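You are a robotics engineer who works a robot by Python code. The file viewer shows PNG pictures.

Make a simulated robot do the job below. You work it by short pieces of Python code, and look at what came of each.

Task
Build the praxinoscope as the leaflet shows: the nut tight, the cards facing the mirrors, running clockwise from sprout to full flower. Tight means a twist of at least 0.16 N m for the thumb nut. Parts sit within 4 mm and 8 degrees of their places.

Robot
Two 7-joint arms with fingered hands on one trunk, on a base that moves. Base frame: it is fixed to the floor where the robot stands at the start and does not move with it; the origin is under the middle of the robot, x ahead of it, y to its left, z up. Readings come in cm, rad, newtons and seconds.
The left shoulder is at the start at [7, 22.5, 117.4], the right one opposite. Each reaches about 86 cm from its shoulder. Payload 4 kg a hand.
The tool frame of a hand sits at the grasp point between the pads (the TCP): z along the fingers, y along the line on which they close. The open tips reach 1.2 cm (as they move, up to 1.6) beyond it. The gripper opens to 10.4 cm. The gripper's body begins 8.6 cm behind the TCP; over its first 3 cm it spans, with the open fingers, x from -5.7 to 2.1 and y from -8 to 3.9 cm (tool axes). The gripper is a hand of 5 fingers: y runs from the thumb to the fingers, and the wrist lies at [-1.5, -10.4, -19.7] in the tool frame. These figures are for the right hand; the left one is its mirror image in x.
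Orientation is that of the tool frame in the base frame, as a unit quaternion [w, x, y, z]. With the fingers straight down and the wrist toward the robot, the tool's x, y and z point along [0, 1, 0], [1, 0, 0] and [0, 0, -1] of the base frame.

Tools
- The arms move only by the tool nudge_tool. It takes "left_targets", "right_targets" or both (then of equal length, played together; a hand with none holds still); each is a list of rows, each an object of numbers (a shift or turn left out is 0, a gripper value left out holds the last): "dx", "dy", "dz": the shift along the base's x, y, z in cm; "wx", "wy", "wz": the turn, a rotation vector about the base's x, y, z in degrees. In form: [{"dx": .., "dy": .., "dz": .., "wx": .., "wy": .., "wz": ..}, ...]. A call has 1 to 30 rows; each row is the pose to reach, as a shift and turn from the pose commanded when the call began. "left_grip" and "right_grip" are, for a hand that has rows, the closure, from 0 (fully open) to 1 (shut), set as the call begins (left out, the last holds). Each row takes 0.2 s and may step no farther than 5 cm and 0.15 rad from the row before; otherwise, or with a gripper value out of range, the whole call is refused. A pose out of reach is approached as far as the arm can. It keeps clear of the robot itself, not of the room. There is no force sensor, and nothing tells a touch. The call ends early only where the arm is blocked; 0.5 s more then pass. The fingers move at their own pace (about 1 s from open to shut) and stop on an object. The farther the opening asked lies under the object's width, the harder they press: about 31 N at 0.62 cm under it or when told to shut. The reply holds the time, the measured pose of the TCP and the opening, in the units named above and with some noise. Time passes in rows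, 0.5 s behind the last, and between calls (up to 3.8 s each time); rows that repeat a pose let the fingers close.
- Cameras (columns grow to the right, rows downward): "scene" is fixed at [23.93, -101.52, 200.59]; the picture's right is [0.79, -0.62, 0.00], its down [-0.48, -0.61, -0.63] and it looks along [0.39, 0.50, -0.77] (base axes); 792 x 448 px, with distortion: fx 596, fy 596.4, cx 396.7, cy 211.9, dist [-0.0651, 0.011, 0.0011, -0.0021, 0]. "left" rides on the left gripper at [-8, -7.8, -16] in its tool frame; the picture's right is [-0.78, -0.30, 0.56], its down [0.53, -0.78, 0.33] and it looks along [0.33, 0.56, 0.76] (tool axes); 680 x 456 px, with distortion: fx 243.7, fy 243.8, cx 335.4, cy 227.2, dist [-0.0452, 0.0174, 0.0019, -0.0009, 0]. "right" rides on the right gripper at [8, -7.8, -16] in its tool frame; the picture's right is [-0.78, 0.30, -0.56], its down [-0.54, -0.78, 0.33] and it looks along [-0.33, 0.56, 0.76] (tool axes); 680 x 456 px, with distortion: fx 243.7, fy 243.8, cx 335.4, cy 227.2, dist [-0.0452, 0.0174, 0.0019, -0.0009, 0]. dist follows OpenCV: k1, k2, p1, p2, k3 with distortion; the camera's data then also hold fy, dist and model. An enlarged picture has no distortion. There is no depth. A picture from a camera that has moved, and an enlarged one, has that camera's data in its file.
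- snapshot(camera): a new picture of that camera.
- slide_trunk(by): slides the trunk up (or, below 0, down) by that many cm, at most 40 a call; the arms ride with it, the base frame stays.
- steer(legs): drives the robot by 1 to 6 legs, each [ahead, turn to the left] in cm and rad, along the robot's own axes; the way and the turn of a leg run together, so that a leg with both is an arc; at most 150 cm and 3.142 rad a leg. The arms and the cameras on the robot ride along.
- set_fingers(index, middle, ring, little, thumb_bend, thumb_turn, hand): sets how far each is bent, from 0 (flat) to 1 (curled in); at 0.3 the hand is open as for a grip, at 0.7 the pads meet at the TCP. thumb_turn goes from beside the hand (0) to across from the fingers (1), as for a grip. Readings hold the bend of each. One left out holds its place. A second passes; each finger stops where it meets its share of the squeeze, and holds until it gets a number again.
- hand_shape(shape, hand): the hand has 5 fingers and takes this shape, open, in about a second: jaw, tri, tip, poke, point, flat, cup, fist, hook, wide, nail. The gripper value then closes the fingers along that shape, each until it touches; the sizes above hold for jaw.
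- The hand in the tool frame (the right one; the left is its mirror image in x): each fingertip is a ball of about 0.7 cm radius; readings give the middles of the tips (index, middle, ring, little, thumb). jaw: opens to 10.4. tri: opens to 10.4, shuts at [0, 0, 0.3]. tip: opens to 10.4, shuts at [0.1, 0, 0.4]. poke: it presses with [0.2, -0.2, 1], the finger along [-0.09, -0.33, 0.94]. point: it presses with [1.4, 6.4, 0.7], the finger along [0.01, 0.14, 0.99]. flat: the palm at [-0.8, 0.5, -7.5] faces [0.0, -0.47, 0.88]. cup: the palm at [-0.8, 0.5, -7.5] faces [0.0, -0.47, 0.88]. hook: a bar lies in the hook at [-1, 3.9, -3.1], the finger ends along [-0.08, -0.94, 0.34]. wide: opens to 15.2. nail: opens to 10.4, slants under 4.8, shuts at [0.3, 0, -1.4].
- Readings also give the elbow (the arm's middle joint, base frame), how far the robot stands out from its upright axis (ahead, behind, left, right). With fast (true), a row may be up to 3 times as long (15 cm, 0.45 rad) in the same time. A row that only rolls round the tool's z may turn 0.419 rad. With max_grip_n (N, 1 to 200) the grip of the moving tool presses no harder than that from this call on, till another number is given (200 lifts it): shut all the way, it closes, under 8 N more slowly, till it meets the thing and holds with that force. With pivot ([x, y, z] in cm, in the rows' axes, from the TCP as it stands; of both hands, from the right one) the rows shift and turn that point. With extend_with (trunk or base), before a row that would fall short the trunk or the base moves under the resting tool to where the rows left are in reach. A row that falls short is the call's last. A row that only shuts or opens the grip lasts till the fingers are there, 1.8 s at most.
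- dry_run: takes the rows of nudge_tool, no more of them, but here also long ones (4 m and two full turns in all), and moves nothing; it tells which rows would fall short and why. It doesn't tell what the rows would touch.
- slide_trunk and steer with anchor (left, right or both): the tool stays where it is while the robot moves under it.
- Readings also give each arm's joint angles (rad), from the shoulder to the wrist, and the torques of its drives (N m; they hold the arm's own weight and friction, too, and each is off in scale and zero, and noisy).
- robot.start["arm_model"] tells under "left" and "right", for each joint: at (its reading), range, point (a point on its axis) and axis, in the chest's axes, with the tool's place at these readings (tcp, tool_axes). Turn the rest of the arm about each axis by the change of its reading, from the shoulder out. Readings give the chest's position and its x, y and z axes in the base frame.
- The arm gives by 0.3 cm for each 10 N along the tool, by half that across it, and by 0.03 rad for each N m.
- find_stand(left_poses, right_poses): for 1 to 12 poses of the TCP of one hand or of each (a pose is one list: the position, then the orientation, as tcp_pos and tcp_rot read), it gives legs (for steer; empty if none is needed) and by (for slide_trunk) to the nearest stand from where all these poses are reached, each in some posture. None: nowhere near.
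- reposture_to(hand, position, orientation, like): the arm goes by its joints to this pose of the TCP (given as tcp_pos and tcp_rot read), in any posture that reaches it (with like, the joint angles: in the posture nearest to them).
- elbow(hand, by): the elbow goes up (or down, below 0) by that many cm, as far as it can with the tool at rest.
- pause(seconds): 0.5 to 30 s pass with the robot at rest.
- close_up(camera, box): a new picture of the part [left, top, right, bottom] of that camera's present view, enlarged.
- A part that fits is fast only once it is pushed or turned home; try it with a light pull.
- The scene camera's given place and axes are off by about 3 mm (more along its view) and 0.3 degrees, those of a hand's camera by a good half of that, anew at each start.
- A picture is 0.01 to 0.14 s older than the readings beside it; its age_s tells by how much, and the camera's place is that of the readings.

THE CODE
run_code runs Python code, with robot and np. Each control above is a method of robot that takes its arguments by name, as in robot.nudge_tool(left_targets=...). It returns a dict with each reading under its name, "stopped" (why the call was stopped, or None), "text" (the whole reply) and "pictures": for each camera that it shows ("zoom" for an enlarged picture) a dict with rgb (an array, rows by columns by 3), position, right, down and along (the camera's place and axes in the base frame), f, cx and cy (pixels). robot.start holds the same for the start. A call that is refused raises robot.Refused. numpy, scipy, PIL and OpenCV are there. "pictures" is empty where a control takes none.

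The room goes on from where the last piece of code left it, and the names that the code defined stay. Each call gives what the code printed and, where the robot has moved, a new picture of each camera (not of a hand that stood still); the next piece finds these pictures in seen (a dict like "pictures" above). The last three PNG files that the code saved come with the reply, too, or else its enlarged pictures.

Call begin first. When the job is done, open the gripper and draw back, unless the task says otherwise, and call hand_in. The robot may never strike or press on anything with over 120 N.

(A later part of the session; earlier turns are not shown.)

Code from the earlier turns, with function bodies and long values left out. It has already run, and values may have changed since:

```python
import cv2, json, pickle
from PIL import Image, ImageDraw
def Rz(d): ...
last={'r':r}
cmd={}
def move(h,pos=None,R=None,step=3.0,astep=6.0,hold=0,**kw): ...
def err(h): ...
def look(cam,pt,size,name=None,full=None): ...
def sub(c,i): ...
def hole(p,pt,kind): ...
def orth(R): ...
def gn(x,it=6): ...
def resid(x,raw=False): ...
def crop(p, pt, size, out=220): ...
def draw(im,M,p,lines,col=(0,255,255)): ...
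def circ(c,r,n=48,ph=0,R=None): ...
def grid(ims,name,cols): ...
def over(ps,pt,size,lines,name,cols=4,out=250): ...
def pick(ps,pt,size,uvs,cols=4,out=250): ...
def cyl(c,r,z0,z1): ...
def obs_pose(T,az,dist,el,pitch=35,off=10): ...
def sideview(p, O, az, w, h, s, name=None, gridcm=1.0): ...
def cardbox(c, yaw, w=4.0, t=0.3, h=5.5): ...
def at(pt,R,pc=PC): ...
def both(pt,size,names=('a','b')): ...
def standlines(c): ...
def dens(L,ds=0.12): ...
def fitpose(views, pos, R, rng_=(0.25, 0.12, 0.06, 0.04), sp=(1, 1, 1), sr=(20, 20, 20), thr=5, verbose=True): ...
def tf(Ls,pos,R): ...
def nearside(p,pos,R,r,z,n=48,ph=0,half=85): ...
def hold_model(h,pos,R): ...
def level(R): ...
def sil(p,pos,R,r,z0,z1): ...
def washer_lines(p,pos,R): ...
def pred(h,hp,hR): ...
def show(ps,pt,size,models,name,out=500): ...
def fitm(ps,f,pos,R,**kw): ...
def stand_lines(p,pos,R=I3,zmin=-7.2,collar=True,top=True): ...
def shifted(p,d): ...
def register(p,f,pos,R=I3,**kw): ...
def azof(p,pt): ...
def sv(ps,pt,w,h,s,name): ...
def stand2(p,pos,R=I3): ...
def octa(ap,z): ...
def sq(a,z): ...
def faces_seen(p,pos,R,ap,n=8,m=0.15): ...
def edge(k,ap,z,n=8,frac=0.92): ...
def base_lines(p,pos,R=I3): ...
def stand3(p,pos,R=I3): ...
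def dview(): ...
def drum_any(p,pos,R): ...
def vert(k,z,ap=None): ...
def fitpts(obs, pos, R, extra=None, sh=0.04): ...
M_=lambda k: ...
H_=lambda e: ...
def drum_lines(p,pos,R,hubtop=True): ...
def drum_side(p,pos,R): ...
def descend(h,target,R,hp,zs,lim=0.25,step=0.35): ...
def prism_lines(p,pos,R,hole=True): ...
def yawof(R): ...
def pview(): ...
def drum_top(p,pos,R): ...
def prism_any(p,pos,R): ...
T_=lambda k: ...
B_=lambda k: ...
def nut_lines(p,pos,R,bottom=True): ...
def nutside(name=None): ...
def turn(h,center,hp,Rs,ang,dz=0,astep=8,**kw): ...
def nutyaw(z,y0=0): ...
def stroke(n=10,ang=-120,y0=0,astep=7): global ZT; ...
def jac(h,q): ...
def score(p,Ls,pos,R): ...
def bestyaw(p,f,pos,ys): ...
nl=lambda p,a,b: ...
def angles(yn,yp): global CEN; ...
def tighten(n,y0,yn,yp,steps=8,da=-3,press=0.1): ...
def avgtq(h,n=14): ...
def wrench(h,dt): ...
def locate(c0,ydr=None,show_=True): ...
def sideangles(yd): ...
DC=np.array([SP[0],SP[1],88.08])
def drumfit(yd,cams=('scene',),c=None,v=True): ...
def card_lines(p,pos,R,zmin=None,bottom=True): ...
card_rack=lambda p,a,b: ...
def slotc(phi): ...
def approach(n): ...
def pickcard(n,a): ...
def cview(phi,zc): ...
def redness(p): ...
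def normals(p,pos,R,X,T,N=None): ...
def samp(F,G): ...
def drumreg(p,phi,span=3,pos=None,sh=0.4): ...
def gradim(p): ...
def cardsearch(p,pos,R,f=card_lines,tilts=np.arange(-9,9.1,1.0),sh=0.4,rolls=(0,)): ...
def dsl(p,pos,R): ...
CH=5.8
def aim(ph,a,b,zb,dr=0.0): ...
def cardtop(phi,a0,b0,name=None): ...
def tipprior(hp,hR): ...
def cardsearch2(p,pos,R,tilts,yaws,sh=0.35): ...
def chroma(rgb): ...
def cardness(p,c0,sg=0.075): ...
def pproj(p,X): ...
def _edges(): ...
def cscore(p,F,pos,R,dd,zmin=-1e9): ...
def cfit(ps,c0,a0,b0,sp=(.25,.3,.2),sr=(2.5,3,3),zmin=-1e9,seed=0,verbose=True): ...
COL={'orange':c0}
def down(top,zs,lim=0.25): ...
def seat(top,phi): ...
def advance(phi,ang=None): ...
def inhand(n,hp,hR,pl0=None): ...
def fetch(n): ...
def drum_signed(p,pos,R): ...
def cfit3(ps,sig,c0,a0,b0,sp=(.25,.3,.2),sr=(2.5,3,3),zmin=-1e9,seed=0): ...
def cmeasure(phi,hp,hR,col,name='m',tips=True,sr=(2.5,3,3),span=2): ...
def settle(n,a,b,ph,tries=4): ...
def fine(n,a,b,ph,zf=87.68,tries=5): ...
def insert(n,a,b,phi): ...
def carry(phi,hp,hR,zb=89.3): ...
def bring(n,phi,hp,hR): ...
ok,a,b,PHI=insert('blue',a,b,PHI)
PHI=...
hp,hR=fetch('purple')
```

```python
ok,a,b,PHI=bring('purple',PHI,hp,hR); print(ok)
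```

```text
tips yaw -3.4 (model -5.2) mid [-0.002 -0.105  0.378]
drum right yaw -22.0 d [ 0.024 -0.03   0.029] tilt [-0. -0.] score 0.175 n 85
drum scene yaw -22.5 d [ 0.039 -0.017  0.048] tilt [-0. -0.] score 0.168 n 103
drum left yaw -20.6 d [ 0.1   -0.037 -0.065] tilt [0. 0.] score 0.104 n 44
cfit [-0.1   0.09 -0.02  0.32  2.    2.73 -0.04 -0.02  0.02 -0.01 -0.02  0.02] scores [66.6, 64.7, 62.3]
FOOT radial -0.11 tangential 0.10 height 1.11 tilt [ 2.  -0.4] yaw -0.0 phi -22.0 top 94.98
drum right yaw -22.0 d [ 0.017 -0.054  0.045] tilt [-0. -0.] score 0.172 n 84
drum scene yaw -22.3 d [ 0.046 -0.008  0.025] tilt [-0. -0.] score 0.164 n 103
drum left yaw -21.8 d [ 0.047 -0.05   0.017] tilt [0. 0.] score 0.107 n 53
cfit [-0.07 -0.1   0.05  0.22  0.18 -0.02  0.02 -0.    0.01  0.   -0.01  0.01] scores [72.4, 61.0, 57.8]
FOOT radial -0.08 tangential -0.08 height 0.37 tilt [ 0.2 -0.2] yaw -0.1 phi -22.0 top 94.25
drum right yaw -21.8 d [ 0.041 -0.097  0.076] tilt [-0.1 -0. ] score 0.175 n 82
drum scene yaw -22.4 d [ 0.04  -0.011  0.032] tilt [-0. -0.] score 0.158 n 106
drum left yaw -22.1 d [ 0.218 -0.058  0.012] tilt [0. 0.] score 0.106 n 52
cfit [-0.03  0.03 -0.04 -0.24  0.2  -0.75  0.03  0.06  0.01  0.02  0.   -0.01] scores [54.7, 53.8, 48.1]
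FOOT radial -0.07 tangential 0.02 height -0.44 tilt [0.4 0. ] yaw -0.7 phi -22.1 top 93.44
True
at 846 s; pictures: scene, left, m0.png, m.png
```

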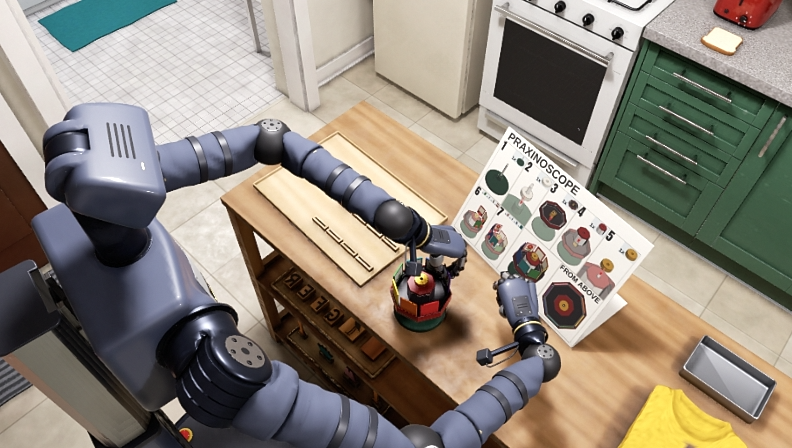

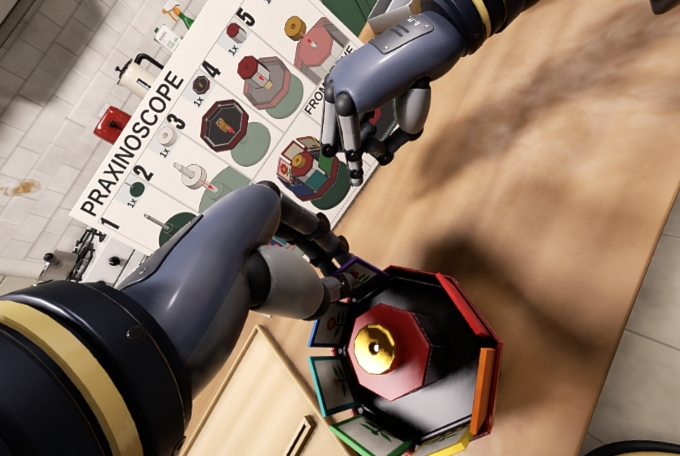

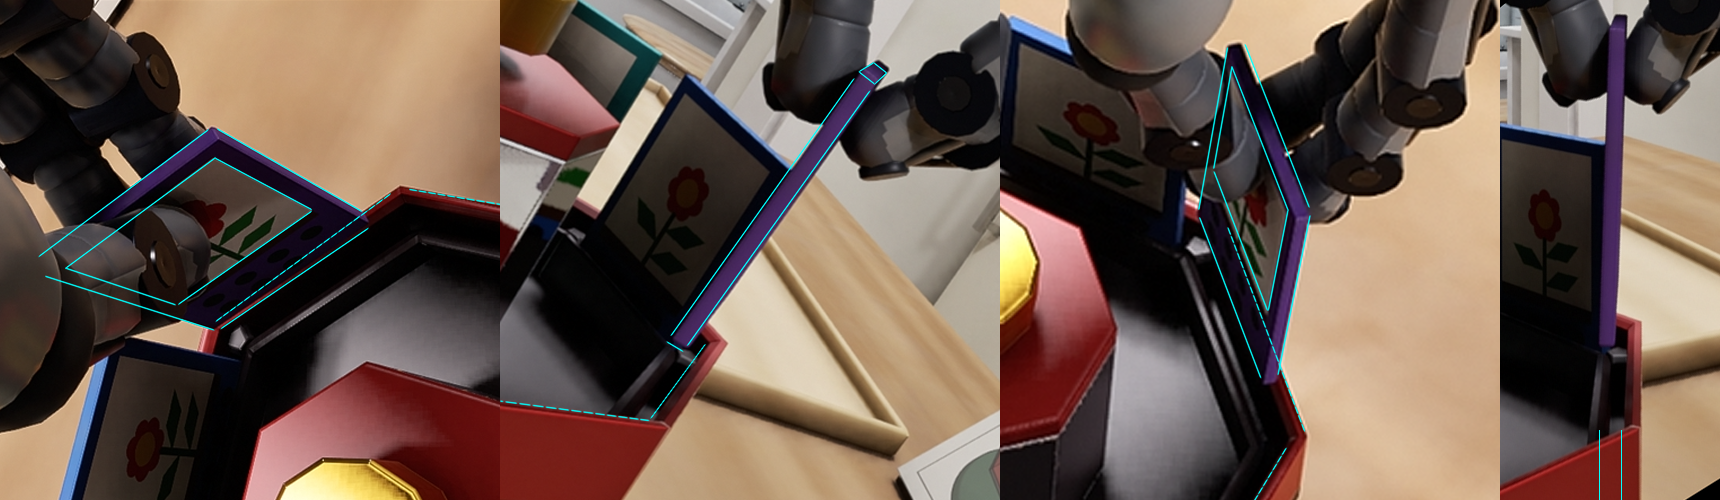

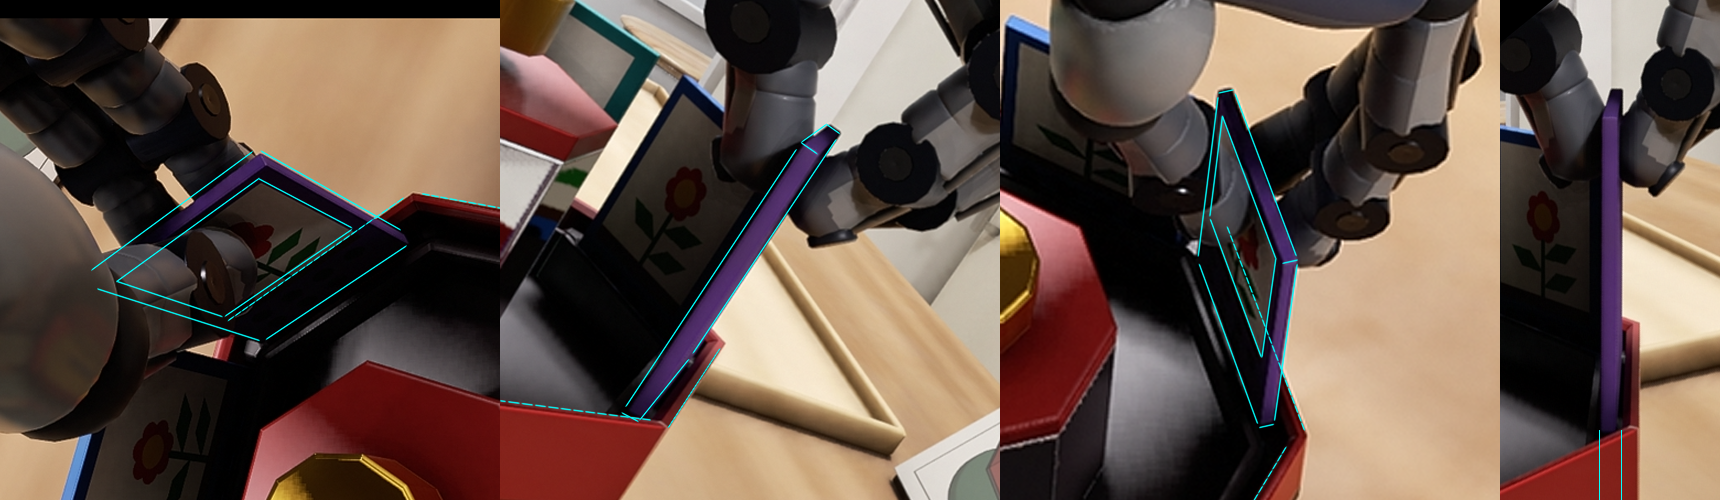

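```python
ok,a,b,PHI=insert('purple',a,b,PHI)
if ok:
    s=seat(a[2],PHI); NOCC=7; w,d=advance(PHI,18.0-PHI); PHI=yawof(d[1]); Image.fromarray(np.hstack([s[:450],w['rgb'][:450]])).save('r.png')
```

```text
z 93.10 err [-0.118 -0.033  0.085] dtq [ 0.3 -0.1 -0.6  0.4  0.1 -0.1  0. ]
z 92.85 err [-0.008 -0.053  0.245] dtq [ 0.3  0.8 -0.2  0.   0.1 -0.2 -0. ]
drum right yaw -22.1 d [ 0.047 -0.049  0.06 ] tilt [-0.1 -0. ] score 0.176 n 80
drum scene yaw -22.6 d [ 0.034 -0.011  0.042] tilt [-0. -0.] score 0.157 n 101
drum left yaw -22.0 d [0.278 0.015 0.04 ] tilt [0. 0.] score 0.099 n 53
cfit [ 0.02 -0.03 -0.07 -0.07 -0.01  0.05 -0.02  0.03  0.01  0.   -0.    0.01] scores [46.0, 44.7, 41.6]
FOOT radial -0.05 tangential -0.02 height -1.10 tilt [0.4 0.1] yaw -0.6 phi -22.1 top 92.78
z 92.60 err [-0.168 -0.093  0.304] dtq [-0.1 -0.5  0.2  0.3 -0.1  0.1  0. ]
z 92.35 err [-0.028 -0.123  0.144] dtq [-0.  -0.9 -0.3 -0.1 -0.1  0.   0. ]
drum right yaw -22.4 d [ 0.038 -0.092  0.061] tilt [-0.1  0. ] score 0.173 n 81
drum scene yaw -22.6 d [ 0.032 -0.007  0.041] tilt [-0. -0.] score 0.159 n 101
drum left yaw -22.4 d [ 0.142 -0.019  0.037] tilt [0. 0.] score 0.100 n 52
cfit [ 0.03 -0.03  0.04  0.07  0.23 -0.14  0.05  0.03  0.    0.    0.01 -0.01] scores [42.4, 42.6, 39.9]
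FOOT radial -0.04 tangential -0.02 height -1.49 tilt [0.6 0. ] yaw -0.5 phi -22.4 top 92.39
OK
z 92.00 err [-0.038 -0.183  0.349] dtq [-0.6  0.9  0.2  0.5 -0.  -0.1  0. ]
z 91.75 err [-0.028 -0.163  0.359] dtq [-1.3  0.2 -1.1 -0.   0.2 -0.2 -0.1]
z 91.50 err [-0.208 -0.113  0.569] dtq [-3.5  0.7 -1.9  0.3  0.5 -0.4 -0. ]
drum right yaw -22.5 d [ 0.013 -0.001  0.03 ] tilt [ 0. -0.] score 0.169 n 83
(array([ 0.043, -0.044,  0.239]), array([-0.512, -0.072, -0.222]))
w 1.26
drum right yaw -26.9 d [-0.009  0.058 -0.013] tilt [ 0.1 -0. ] score 0.155 n 73
at 859 s; pictures: scene, left, m.png, r.png
```

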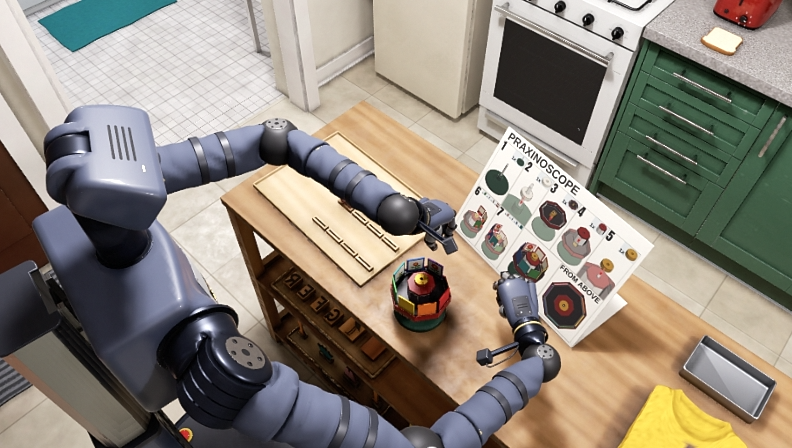

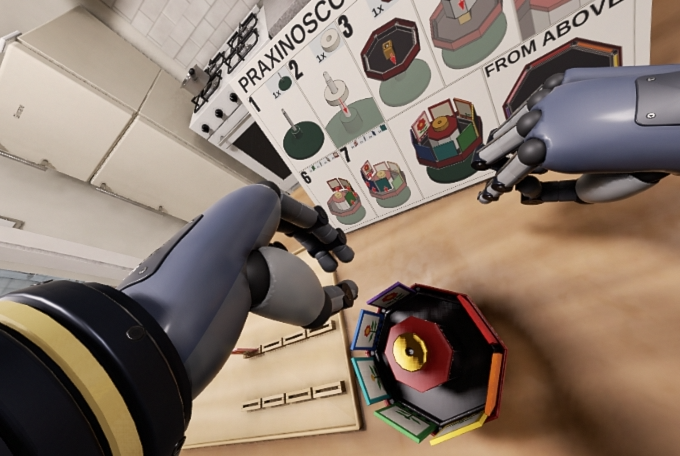

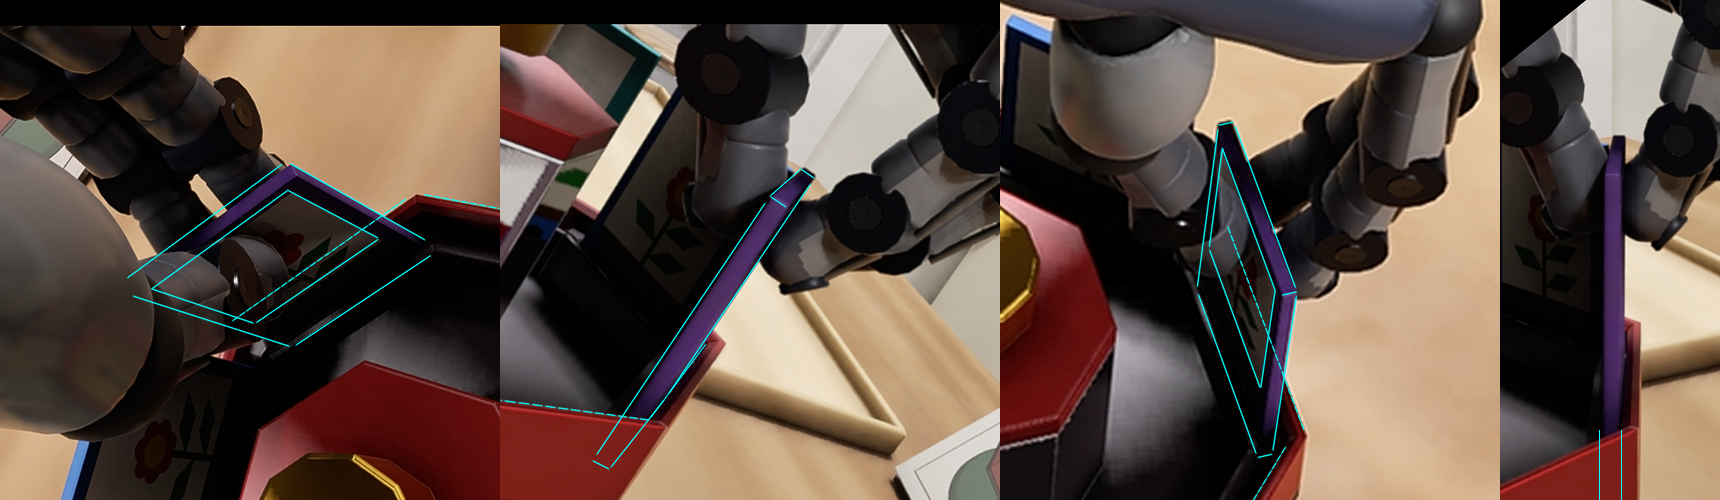

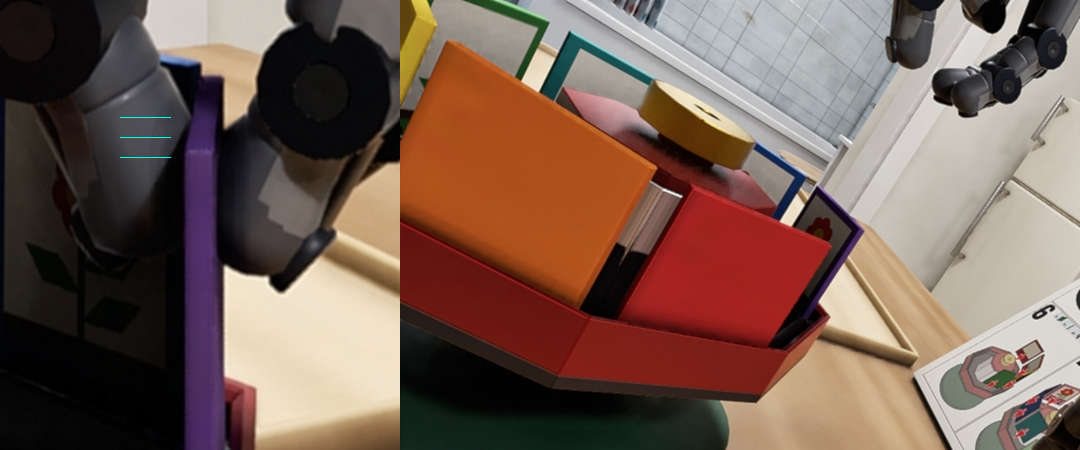

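```python
ps=look('scene',DC+[0,0,2],17,'s'); ds=drumreg(ps,PHI,2)
hp,hR=fetch('pink'); print(hp,hR)
```

```text
drum scene yaw -27.4 d [-0.003  0.043 -0.017] tilt [-0.1 -0. ] score 0.203 n 113
fit [ 73.947 -15.207  86.304] tilt [0.075 0.14 ] yaw 5.8 n [140] med 0.004 in 0.96
colour [0.442 0.269 0.286]
w 0.07 [[-0.91, 0.59, 0.42], [0.97, 0.59, 0.3], [0.01, -0.69, 0.3]]
w 0.07 [[-0.91, 0.59, 0.42], [0.97, 0.59, 0.3], [0.01, -0.69, 0.3]]
tips yaw 0.0 (model -0.0) mid [ 0.02 -0.05  0.33]
cfit [-0.23 -0.18  0.   -0.52  2.04  1.34  0.   -0.    0.  ] scores [44.8]
[-0.194 -0.195 -0.82 ] [[ 0.009  1.     0.009]
 [ 0.999 -0.01   0.036]
 [ 0.036  0.009 -0.999]]
at 869 s; pictures: scene, left, s.png, l.png
```

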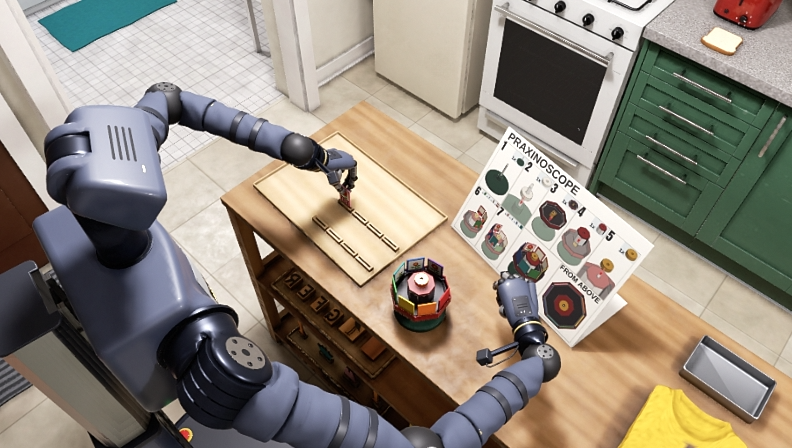

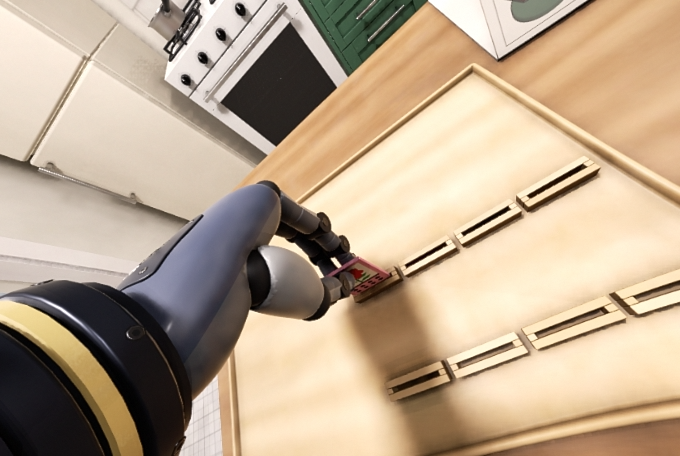

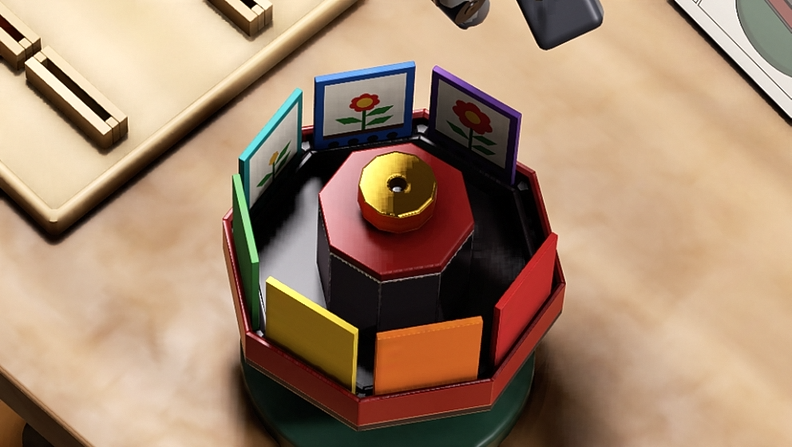

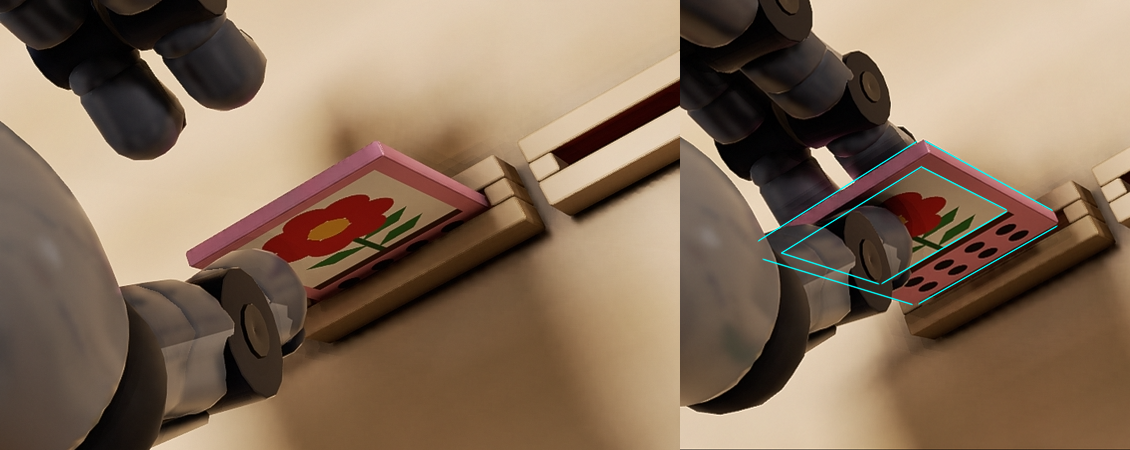

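```python
_cardness0=cardness
def cardness(p,c0,sg=0.075):
    if c0 is not COL.get('pink'): return _cardness0(p,c0)
    c=chroma(cv2.GaussianBlur(np.asarray(p['rgb']).astype(np.float32),(0,0),0.8)); rg=c[...,0]-c[...,1]; bg=c[...,2]-c[...,1]
    return (np.clip((rg-0.05)/0.05,0,1)*np.clip((0.36-rg)/0.08,0,1)*np.clip((bg+0.035)/0.035,0,1)*np.clip((0.13-bg)/0.04,0,1)).astype(np.float32)
def cmeasure(phi,hp,hR,col,name='m',tips=True,sr=(2.5,3,3),span=2,mask=False):
    if tips: hp,hR=tipprior(hp,hR)
    a0,b0=pred('left',hp,hR); pl,pr,wl,wr=cview(phi,(a0[2]-2.9+87.5)/2+1.3); ps=look('scene',DC+[0,0,2],17)
    ds=drumreg(ps,phi,span); dr=drumreg(wr,yawof(ds[1]),1); ph=0.65*yawof(ds[1])+0.35*yawof(dr[1]); dl=(DC+[0.1,0,0],Rz(ph))
    ql=shifted(pl,dl[0]-DC); qr=shifted(pr,dr[0]-DC); qs=shifted(ps,ds[0]-DC)
    a,b,qq=cfit3([ql,qr,qs],[0.14,0.03,0.03],COL[col],a0,b0,sr=sr,zmin=87.6)
    foot=Rz(-ph)@(a+b@[0,0,-CH]-slotc(ph)); tl=np.degrees((Rz(-ph)@b[:,2])[:2])
    print('FOOT radial %.2f tangential %.2f height %.2f'%tuple(foot),'tilt',np.round(tl,1),'yaw %.1f'%(yawof(b)-ph),'phi %.1f'%ph,'top %.2f'%a[2])
    if name:
        ims=[draw(*crop(p,slotc(ph)+[0,0,2.8],9.5,520),p,tf(card_lines(p,a,b),a,b)+tf(dsl(p,DC,d[1]),DC,d[1])) for p,d in [(qq[0],dl),(qr,dr),(qs,ds)]]
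        im=np.hstack(ims)
        if mask: im=np.vstack([im,np.hstack([crop(dict(p,rgb=np.repeat(cardness(p,COL[col])[...,None]*255,3,-1)),slotc(ph)+[0,0,2.8],9.5,520)[0] for p in (ql,qr,qs)])])
        Image.fromarray(im).save(name+'.png')
    return a,b,ph,foot,tl
PHI=-27.3
carry(PHI,hp,hR,zb=89.3)
a,b,PHI,foot,tl=cmeasure(PHI,hp,hR,'pink',mask=True)
```

```text
tips yaw -0.4 (model -0.6) mid [ 0.008 -0.047  0.33 ]
drum scene yaw -27.6 d [-0.01   0.036  0.007] tilt [-0.1 -0. ] score 0.175 n 105
drum right yaw -26.9 d [ 0.046  0.019 -0.012] tilt [-0.1 -0. ] score 0.159 n 77
cfit [-0.05  0.14  0.1  -0.48  1.09  0.97  0.1   0.07  0.01  0.   -0.01  0.  ] scores [63.8, 59.0, 67.4]
FOOT radial 0.09 tangential 0.11 height 1.32 tilt [1.1 0.4] yaw 0.0 phi -27.4 top 95.20
at 876 s; pictures: scene, left, m.png
```

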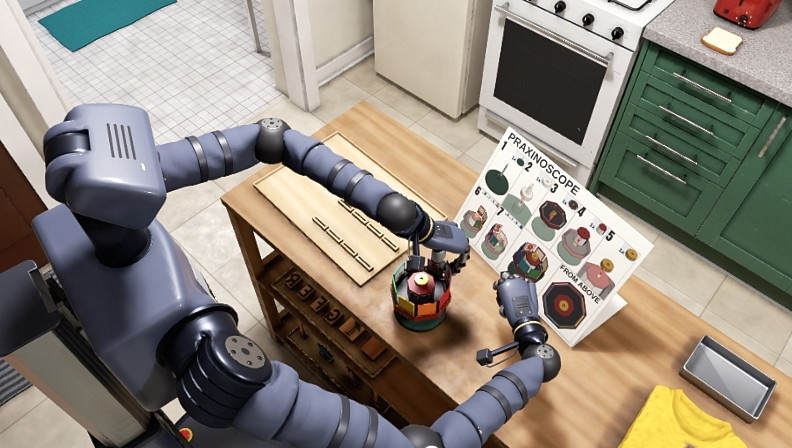

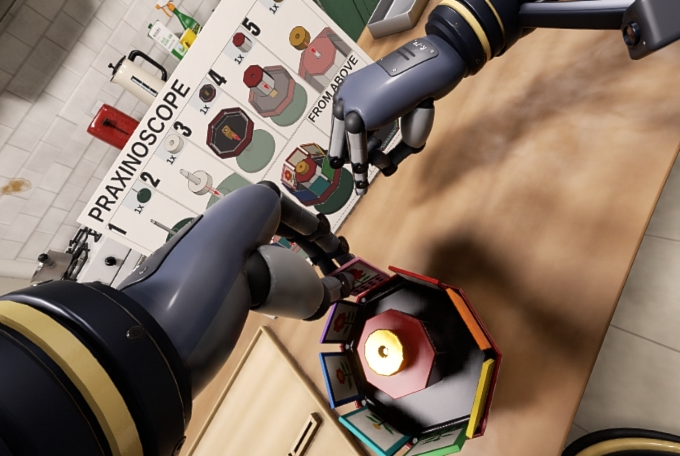

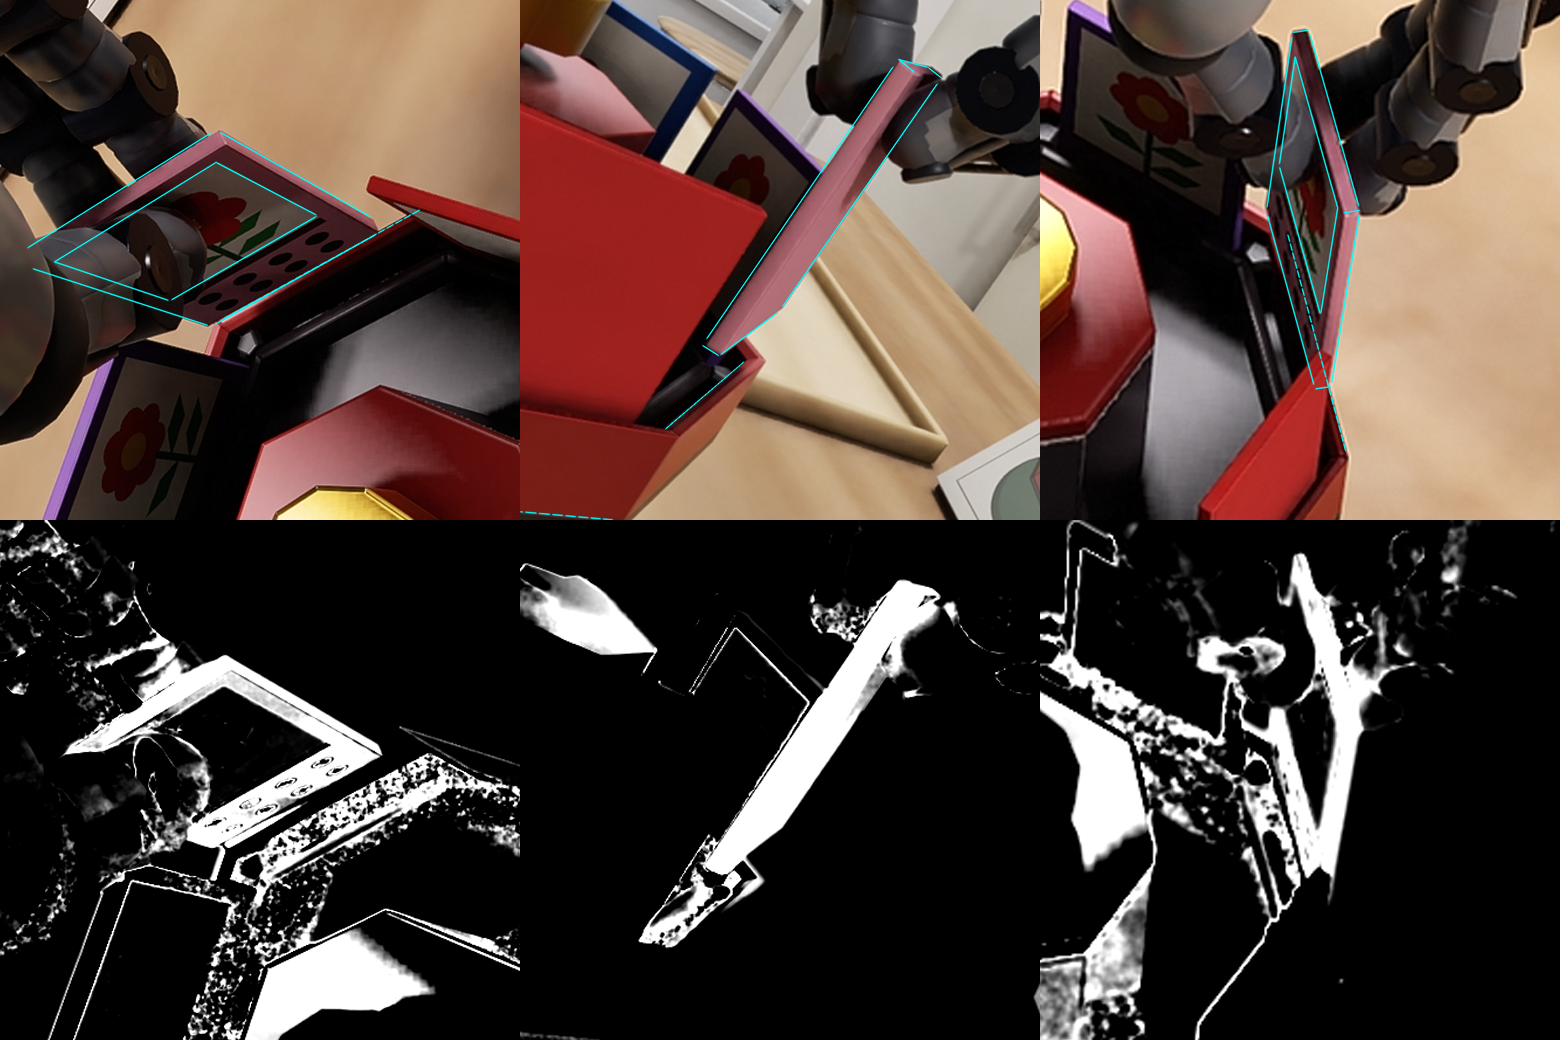

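```python
_cardness1=cardness
def cardness(p,c0,sg=0.075):
    F=_cardness1(p,c0)
    if c0 is COL.get('pink'): F=F*np.clip((cv2.GaussianBlur(np.asarray(p['rgb']).astype(np.float32),(0,0),0.8)[...,0]-25)/20,0,1)
    return F
hp,hR,R=aim(PHI,a,b,88.4,dr=0.02)
a,b,PHI,foot,tl=cmeasure(PHI,hp,hR,'pink',tips=False)
if abs(foot[0])<0.14 and abs(foot[1])<0.25 and abs(tl).max()<1.5 and abs(yawof(b)-PHI)<2.2:
    ok,a,b,PHI=fine('pink',a,b,PHI); print(ok)
```

```text
drum scene yaw -27.5 d [-0.004  0.045 -0.017] tilt [-0.1 -0. ] score 0.167 n 101
drum right yaw -26.9 d [0.047 0.014 0.003] tilt [-0.1 -0. ] score 0.159 n 76
cfit [-0.05  0.01  0.02  0.77  0.09 -0.18  0.05  0.16  0.01 -0.    0.    0.  ] scores [45.5, 63.7, 52.8]
FOOT radial -0.04 tangential 0.06 height 0.34 tilt [ 0.1 -0.8] yaw -0.3 phi -27.3 top 94.22
drum scene yaw -27.5 d [-0.005  0.04  -0.005] tilt [-0.1 -0. ] score 0.176 n 105
drum right yaw -27.4 d [0.066 0.001 0.014] tilt [-0.1 -0. ] score 0.134 n 72
cfit [-0.05 -0.1  -0.06  0.08  0.16 -0.23  0.03  0.11  0.   -0.    0.01  0.  ] scores [38.8, 51.8, 40.3]
FOOT radial -0.07 tangential -0.04 height -0.46 tilt [ 0.2 -0.3] yaw -0.1 phi -27.5 top 93.42
True
at 878 s; pictures: scene, left, m.png
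```

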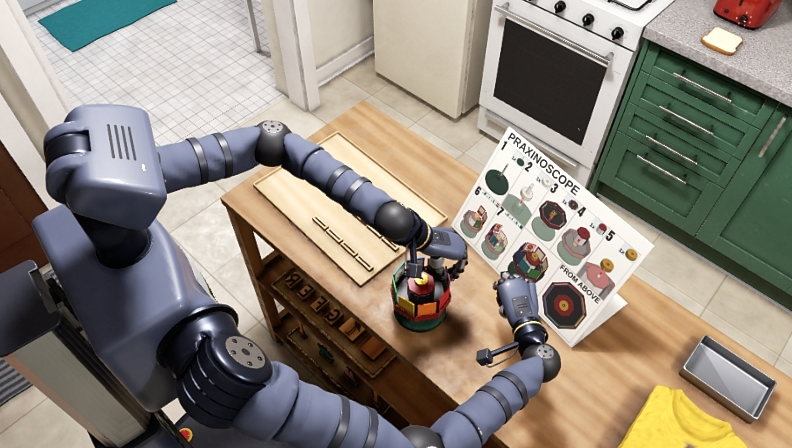

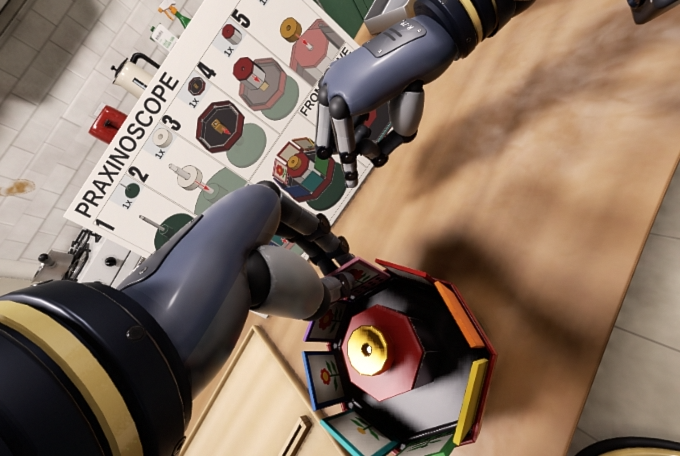

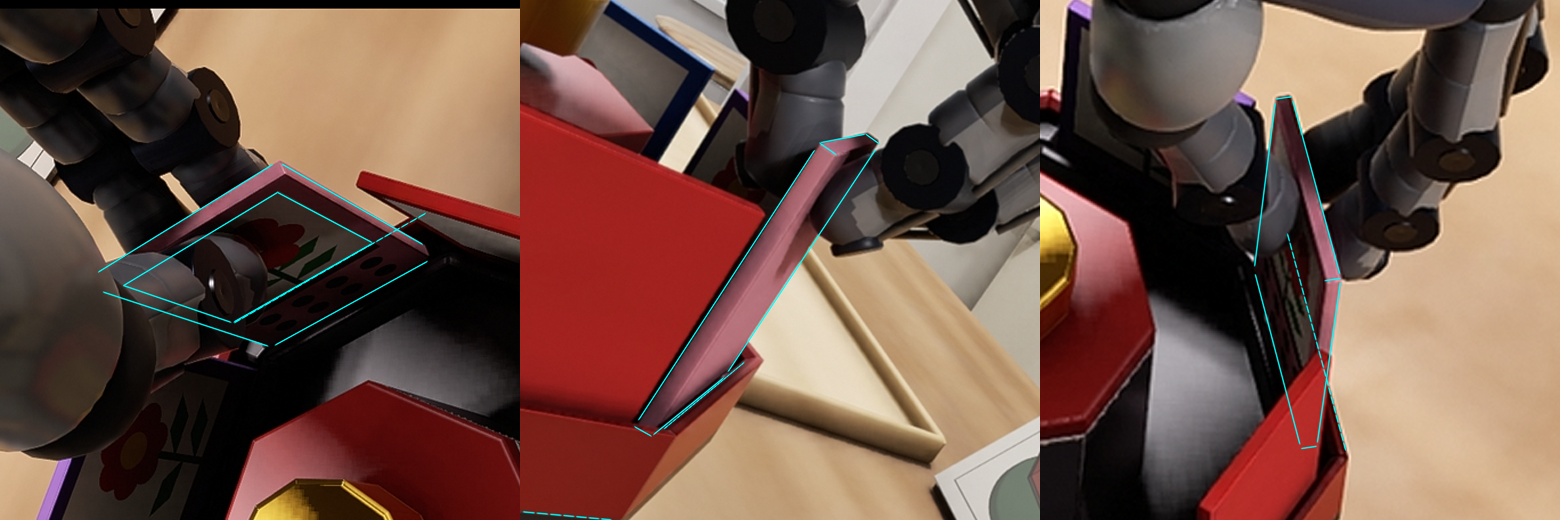

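```python
ok,a,b,PHI=insert('pink',a,b,PHI)
if ok:
    s=seat(a[2],PHI); Image.fromarray(s[:450]).save('r.png')
```

```text
z 93.10 err [-0.075 -0.036  0.231] dtq [ 0.   0.9  0.2  0.3  0.  -0.1  0. ]
z 92.85 err [-0.145  0.074  0.281] dtq [-0.4  0.2 -0.2  0.1  0.1 -0.1 -0.1]
drum scene yaw -27.5 d [-0.001  0.051 -0.026] tilt [-0.1 -0. ] score 0.181 n 105
drum right yaw -27.3 d [0.067 0.004 0.011] tilt [-0.1 -0. ] score 0.138 n 74
cfit [-0.05  0.04  0.   -0.56 -1.03 -0.46  0.05  0.14  0.   -0.01  0.01  0.  ] scores [32.7, 45.0, 34.3]
FOOT radial -0.04 tangential -0.02 height -1.02 tilt [-0.8  0.3] yaw -0.6 phi -27.4 top 92.85
z 92.60 err [-0.095  0.054  0.345] dtq [ 0.9 -0.5 -0.1  0.2 -0.1  0.   0.1]
z 92.35 err [-0.075 -0.116  0.305] dtq [ 0.2 -0.2 -0.1  0.2 -0.2  0.   0.1]
drum scene yaw -27.5 d [-0.007  0.042 -0.009] tilt [-0.1 -0. ] score 0.177 n 106
drum right yaw -27.1 d [0.07  0.005 0.005] tilt [-0.1 -0. ] score 0.142 n 76
cfit [ 0.06 -0.04  0.08  0.06  0.66  0.05 -0.01  0.11  0.   -0.    0.01  0.01] scores [29.7, 41.7, 31.2]
FOOT radial -0.03 tangential -0.05 height -1.45 tilt [-0.2  0.2] yaw -0.6 phi -27.4 top 92.43
OK
z 92.00 err [ 0.015 -0.006  0.423] dtq [-0.3  1.  -0.6  0.2  0.2 -0.2 -0.1]
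z 91.75 err [-0.015 -0.026  0.503] dtq [-1.7  1.  -1.5  0.1  0.4 -0.4 -0. ]
z 91.50 err [ 0.025 -0.056  0.703] dtq [-3.1  0.3 -1.9 -0.2  0.6 -0.5 -0.1]
drum right yaw -28.4 d [ 0.188 -0.018 -0.033] tilt [ 0.2 -0. ] score 0.111 n 75
at 884 s; pictures: scene, left, m.png, r.png
```

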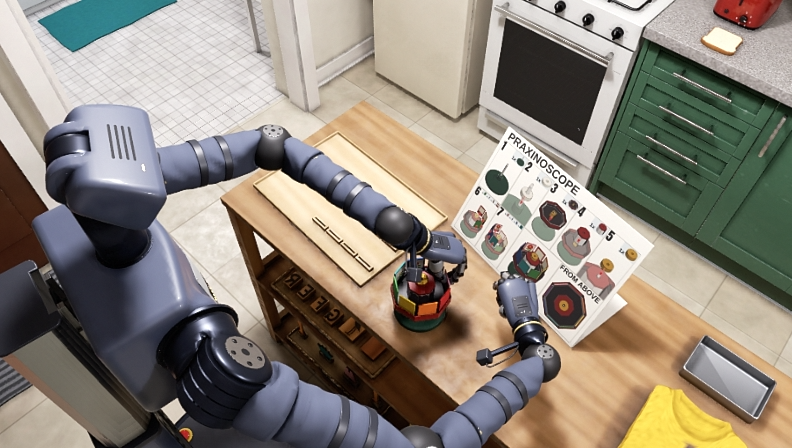

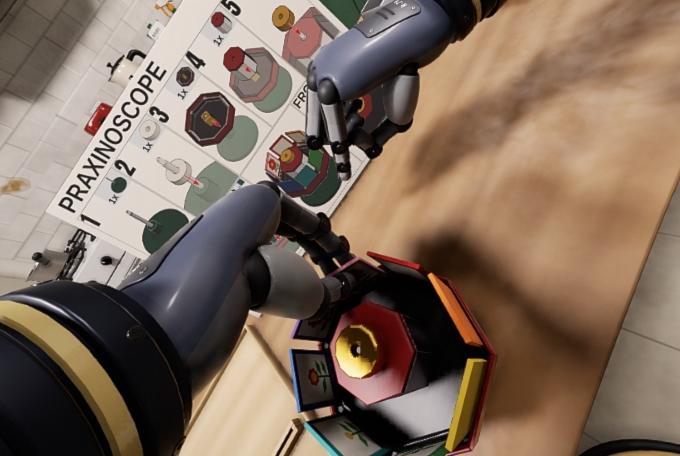

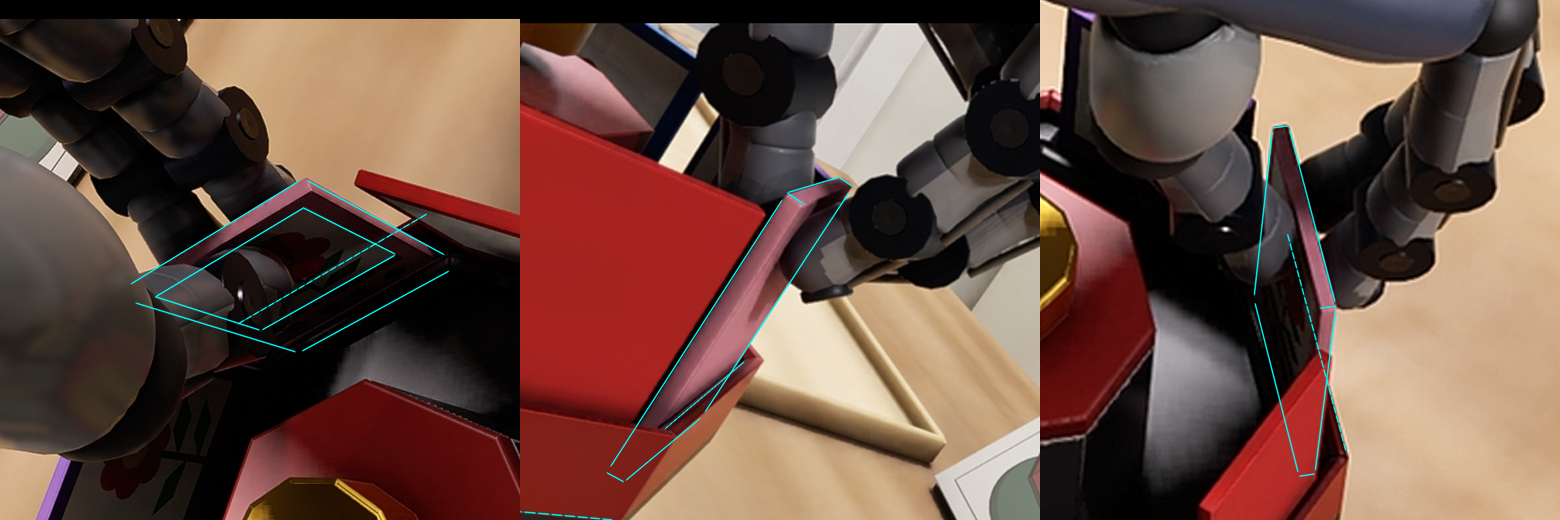

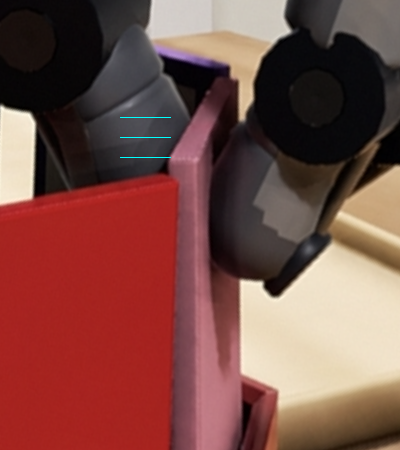

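```python
p0,R=cmd['left']; t0=np.array(last['r']['left_joint torques']); ims=[cardtop(PHI,None,None)[:450]]
for dz in (0.3,0.55):
    move('left',p0+[0,0,dz],R,step=0.3,hold=1); print(dz,err('left')[0],np.round(np.array(last['r']['left_joint torques'])-t0,1)); ims.append(cardtop(PHI,None,None)[:450])
Image.fromarray(np.hstack(ims)).save('r.png'); P_SEAT=p0.copy()
```

```text
drum right yaw -28.4 d [ 0.194 -0.014 -0.035] tilt [ 0.2 -0. ] score 0.111 n 75
0.3 [-0.015 -0.006  0.273] [ 0.5  0.1  0.2  0.4 -0.   0.  -0.1]
drum right yaw -27.3 d [0.032 0.029 0.002] tilt [-0.1 -0. ] score 0.140 n 75
0.55 [0.085 0.144 0.263] [ 0.4  0.6  0.5  0.6 -0.2 -0.1  0.1]
drum right yaw -27.1 d [ 0.035  0.03  -0.004] tilt [-0.1 -0. ] score 0.144 n 76
at 885 s; pictures: scene, left, r.png
```

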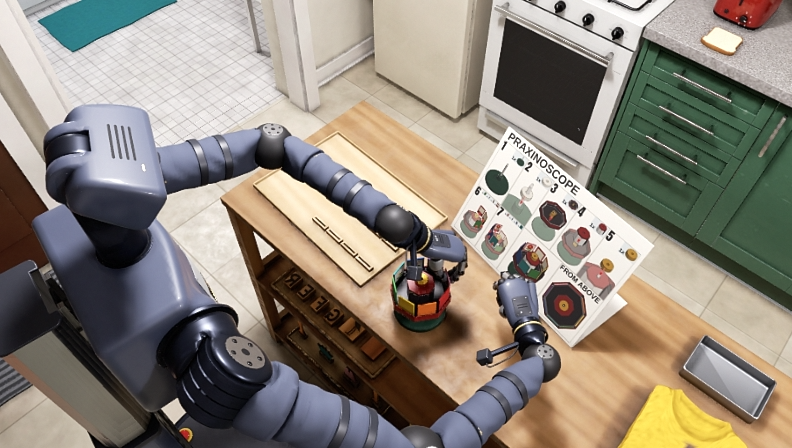

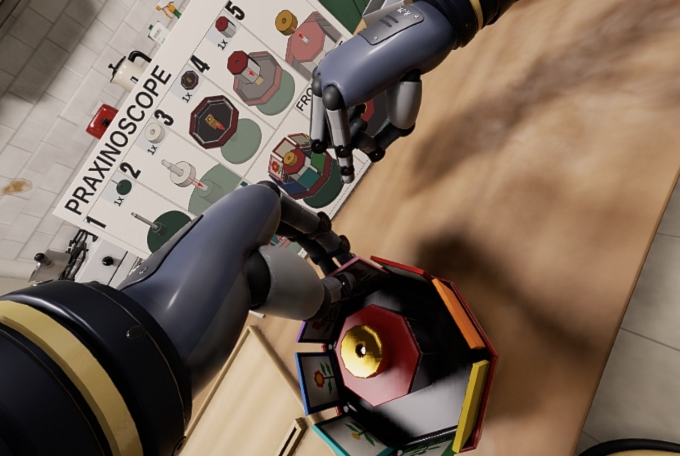

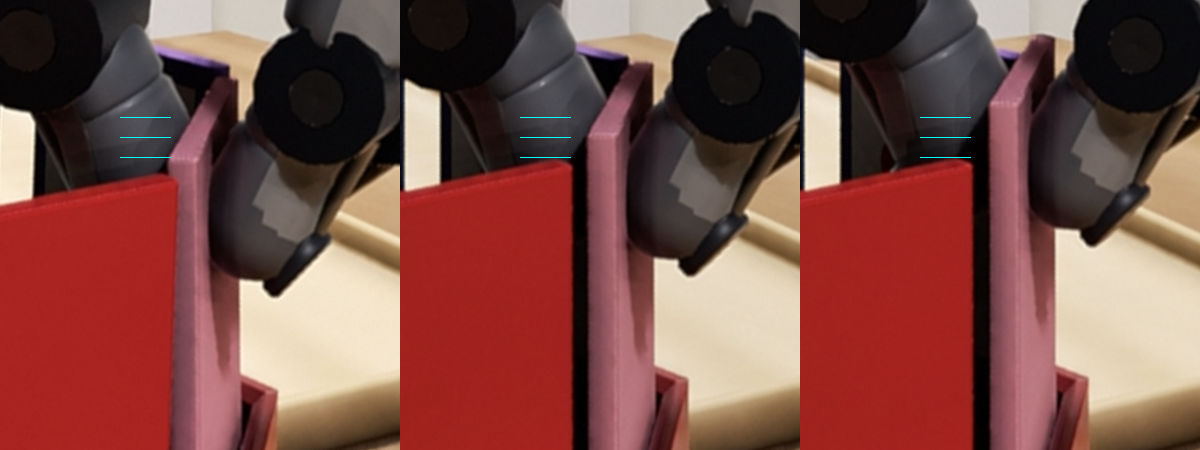

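```python
ims=[]
for dz in (0.0,-0.4,-0.7,-0.95,0.0,0.3,0.55):
    move('left',P_SEAT+[0,0,dz],R,step=0.3,hold=1); print(dz,err('left')[0],np.round(np.array(last['r']['left_joint torques'])-t0,1))
    if dz in (-0.95,0.3,0.55): ims.append(cardtop(PHI,None,None)[:450])
Image.fromarray(np.hstack(ims)).save('r.png')
```

```text
0.0 [-0.075  0.044  0.433] [ 0.3 -0.3  0.   0.2  0.2  0.   0. ]
-0.4 [ 0.035 -0.086  0.513] [-2.  -1.  -1.2 -0.5  0.3 -0.3 -0. ]
-0.7 [-0.035 -0.146  0.793] [-4.  -0.  -3.1 -0.2  0.7 -0.5 -0.1]
-0.95 [-0.015  0.094  0.313] [-0.3 -0.8 -0.3  0.4  0.  -0.   0. ]
drum right yaw -29.2 d [ 0.218  0.002 -0.012] tilt [ 0.2 -0. ] score 0.103 n 70
0.0 [-0.045  0.104  0.143] [ 1.   0.1  0.5  0.2 -0.1  0.  -0. ]
0.3 [-0.055  0.054  0.133] [ 1.3 -0.3  0.3  0.6  0.  -0.  -0. ]
drum right yaw -25.3 d [-0.01   0.004  0.008] tilt [-0.1 -0. ] score 0.144 n 79
0.55 [-0.075 -0.036  0.213] [ 1.1 -0.7  0.5 -0.   0.  -0.1 -0.1]
drum right yaw -25.7 d [ 0.005  0.015 -0.001] tilt [-0.1 -0. ] score 0.138 n 76
at 891 s; pictures: scene, r.png
```

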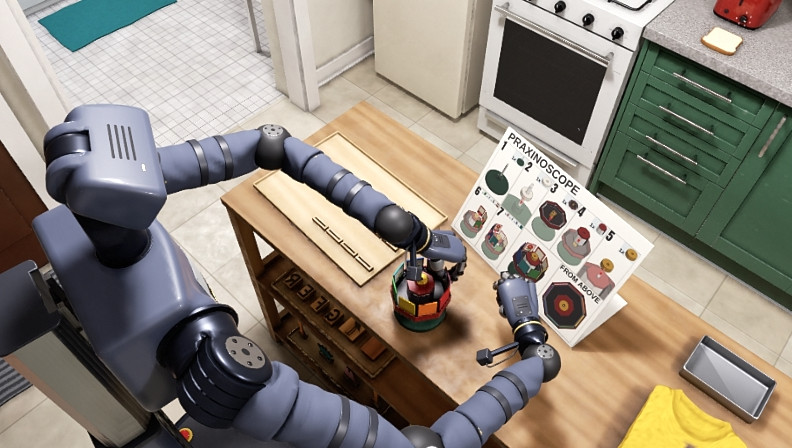

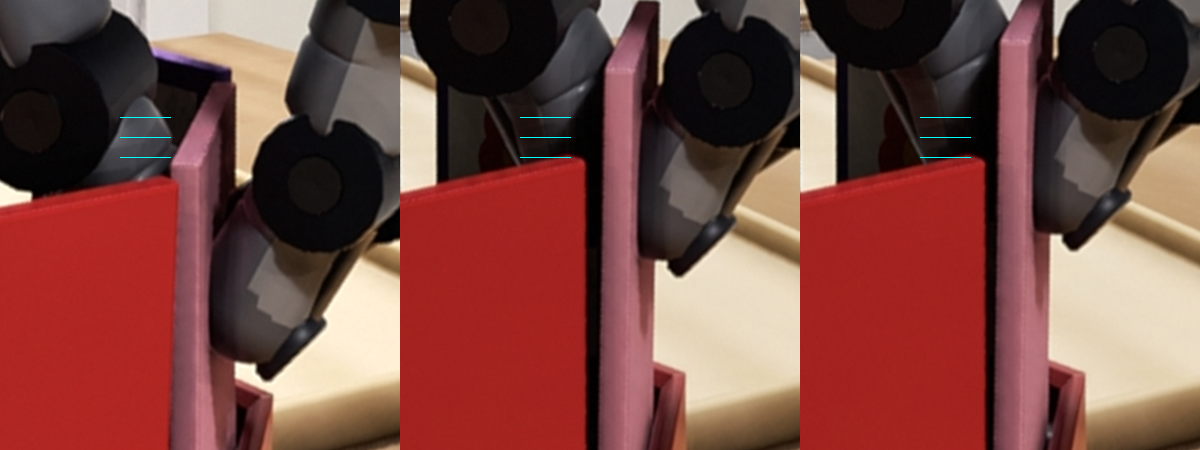

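```python
PHI=-25.7
hp,hR=hold_model('left',np.r_[slotc(PHI)[:2],93.2],Rz(PHI))
a,b,PHI,foot,tl=cmeasure(PHI,hp,hR,'pink',tips=False); print(last['r']['left_fingertips'])
```

```text
drum scene yaw -25.9 d [-0.046  0.032 -0.005] tilt [-0.1 -0. ] score 0.180 n 105
drum right yaw -25.1 d [-0.019  0.007  0.002] tilt [-0. -0.] score 0.141 n 77
cfit [ 0.03 -0.15 -0.04  0.47  0.89  0.61  0.06  0.05  0.01  0.   -0.01  0.  ] scores [34.0, 43.8, 30.9]
FOOT radial -0.04 tangential -0.12 height -0.71 tilt [ 0.9 -0.5] yaw 0.6 phi -25.7 top 93.16
[[-0.83, 0.35, 0.29], [0.96, 0.38, 0.27], [2.52, -0.4, -6.48], [3.67, -0.67, -7.15], [0.03, -0.39, 0.16]]
at 891 s; pictures: m.png
```

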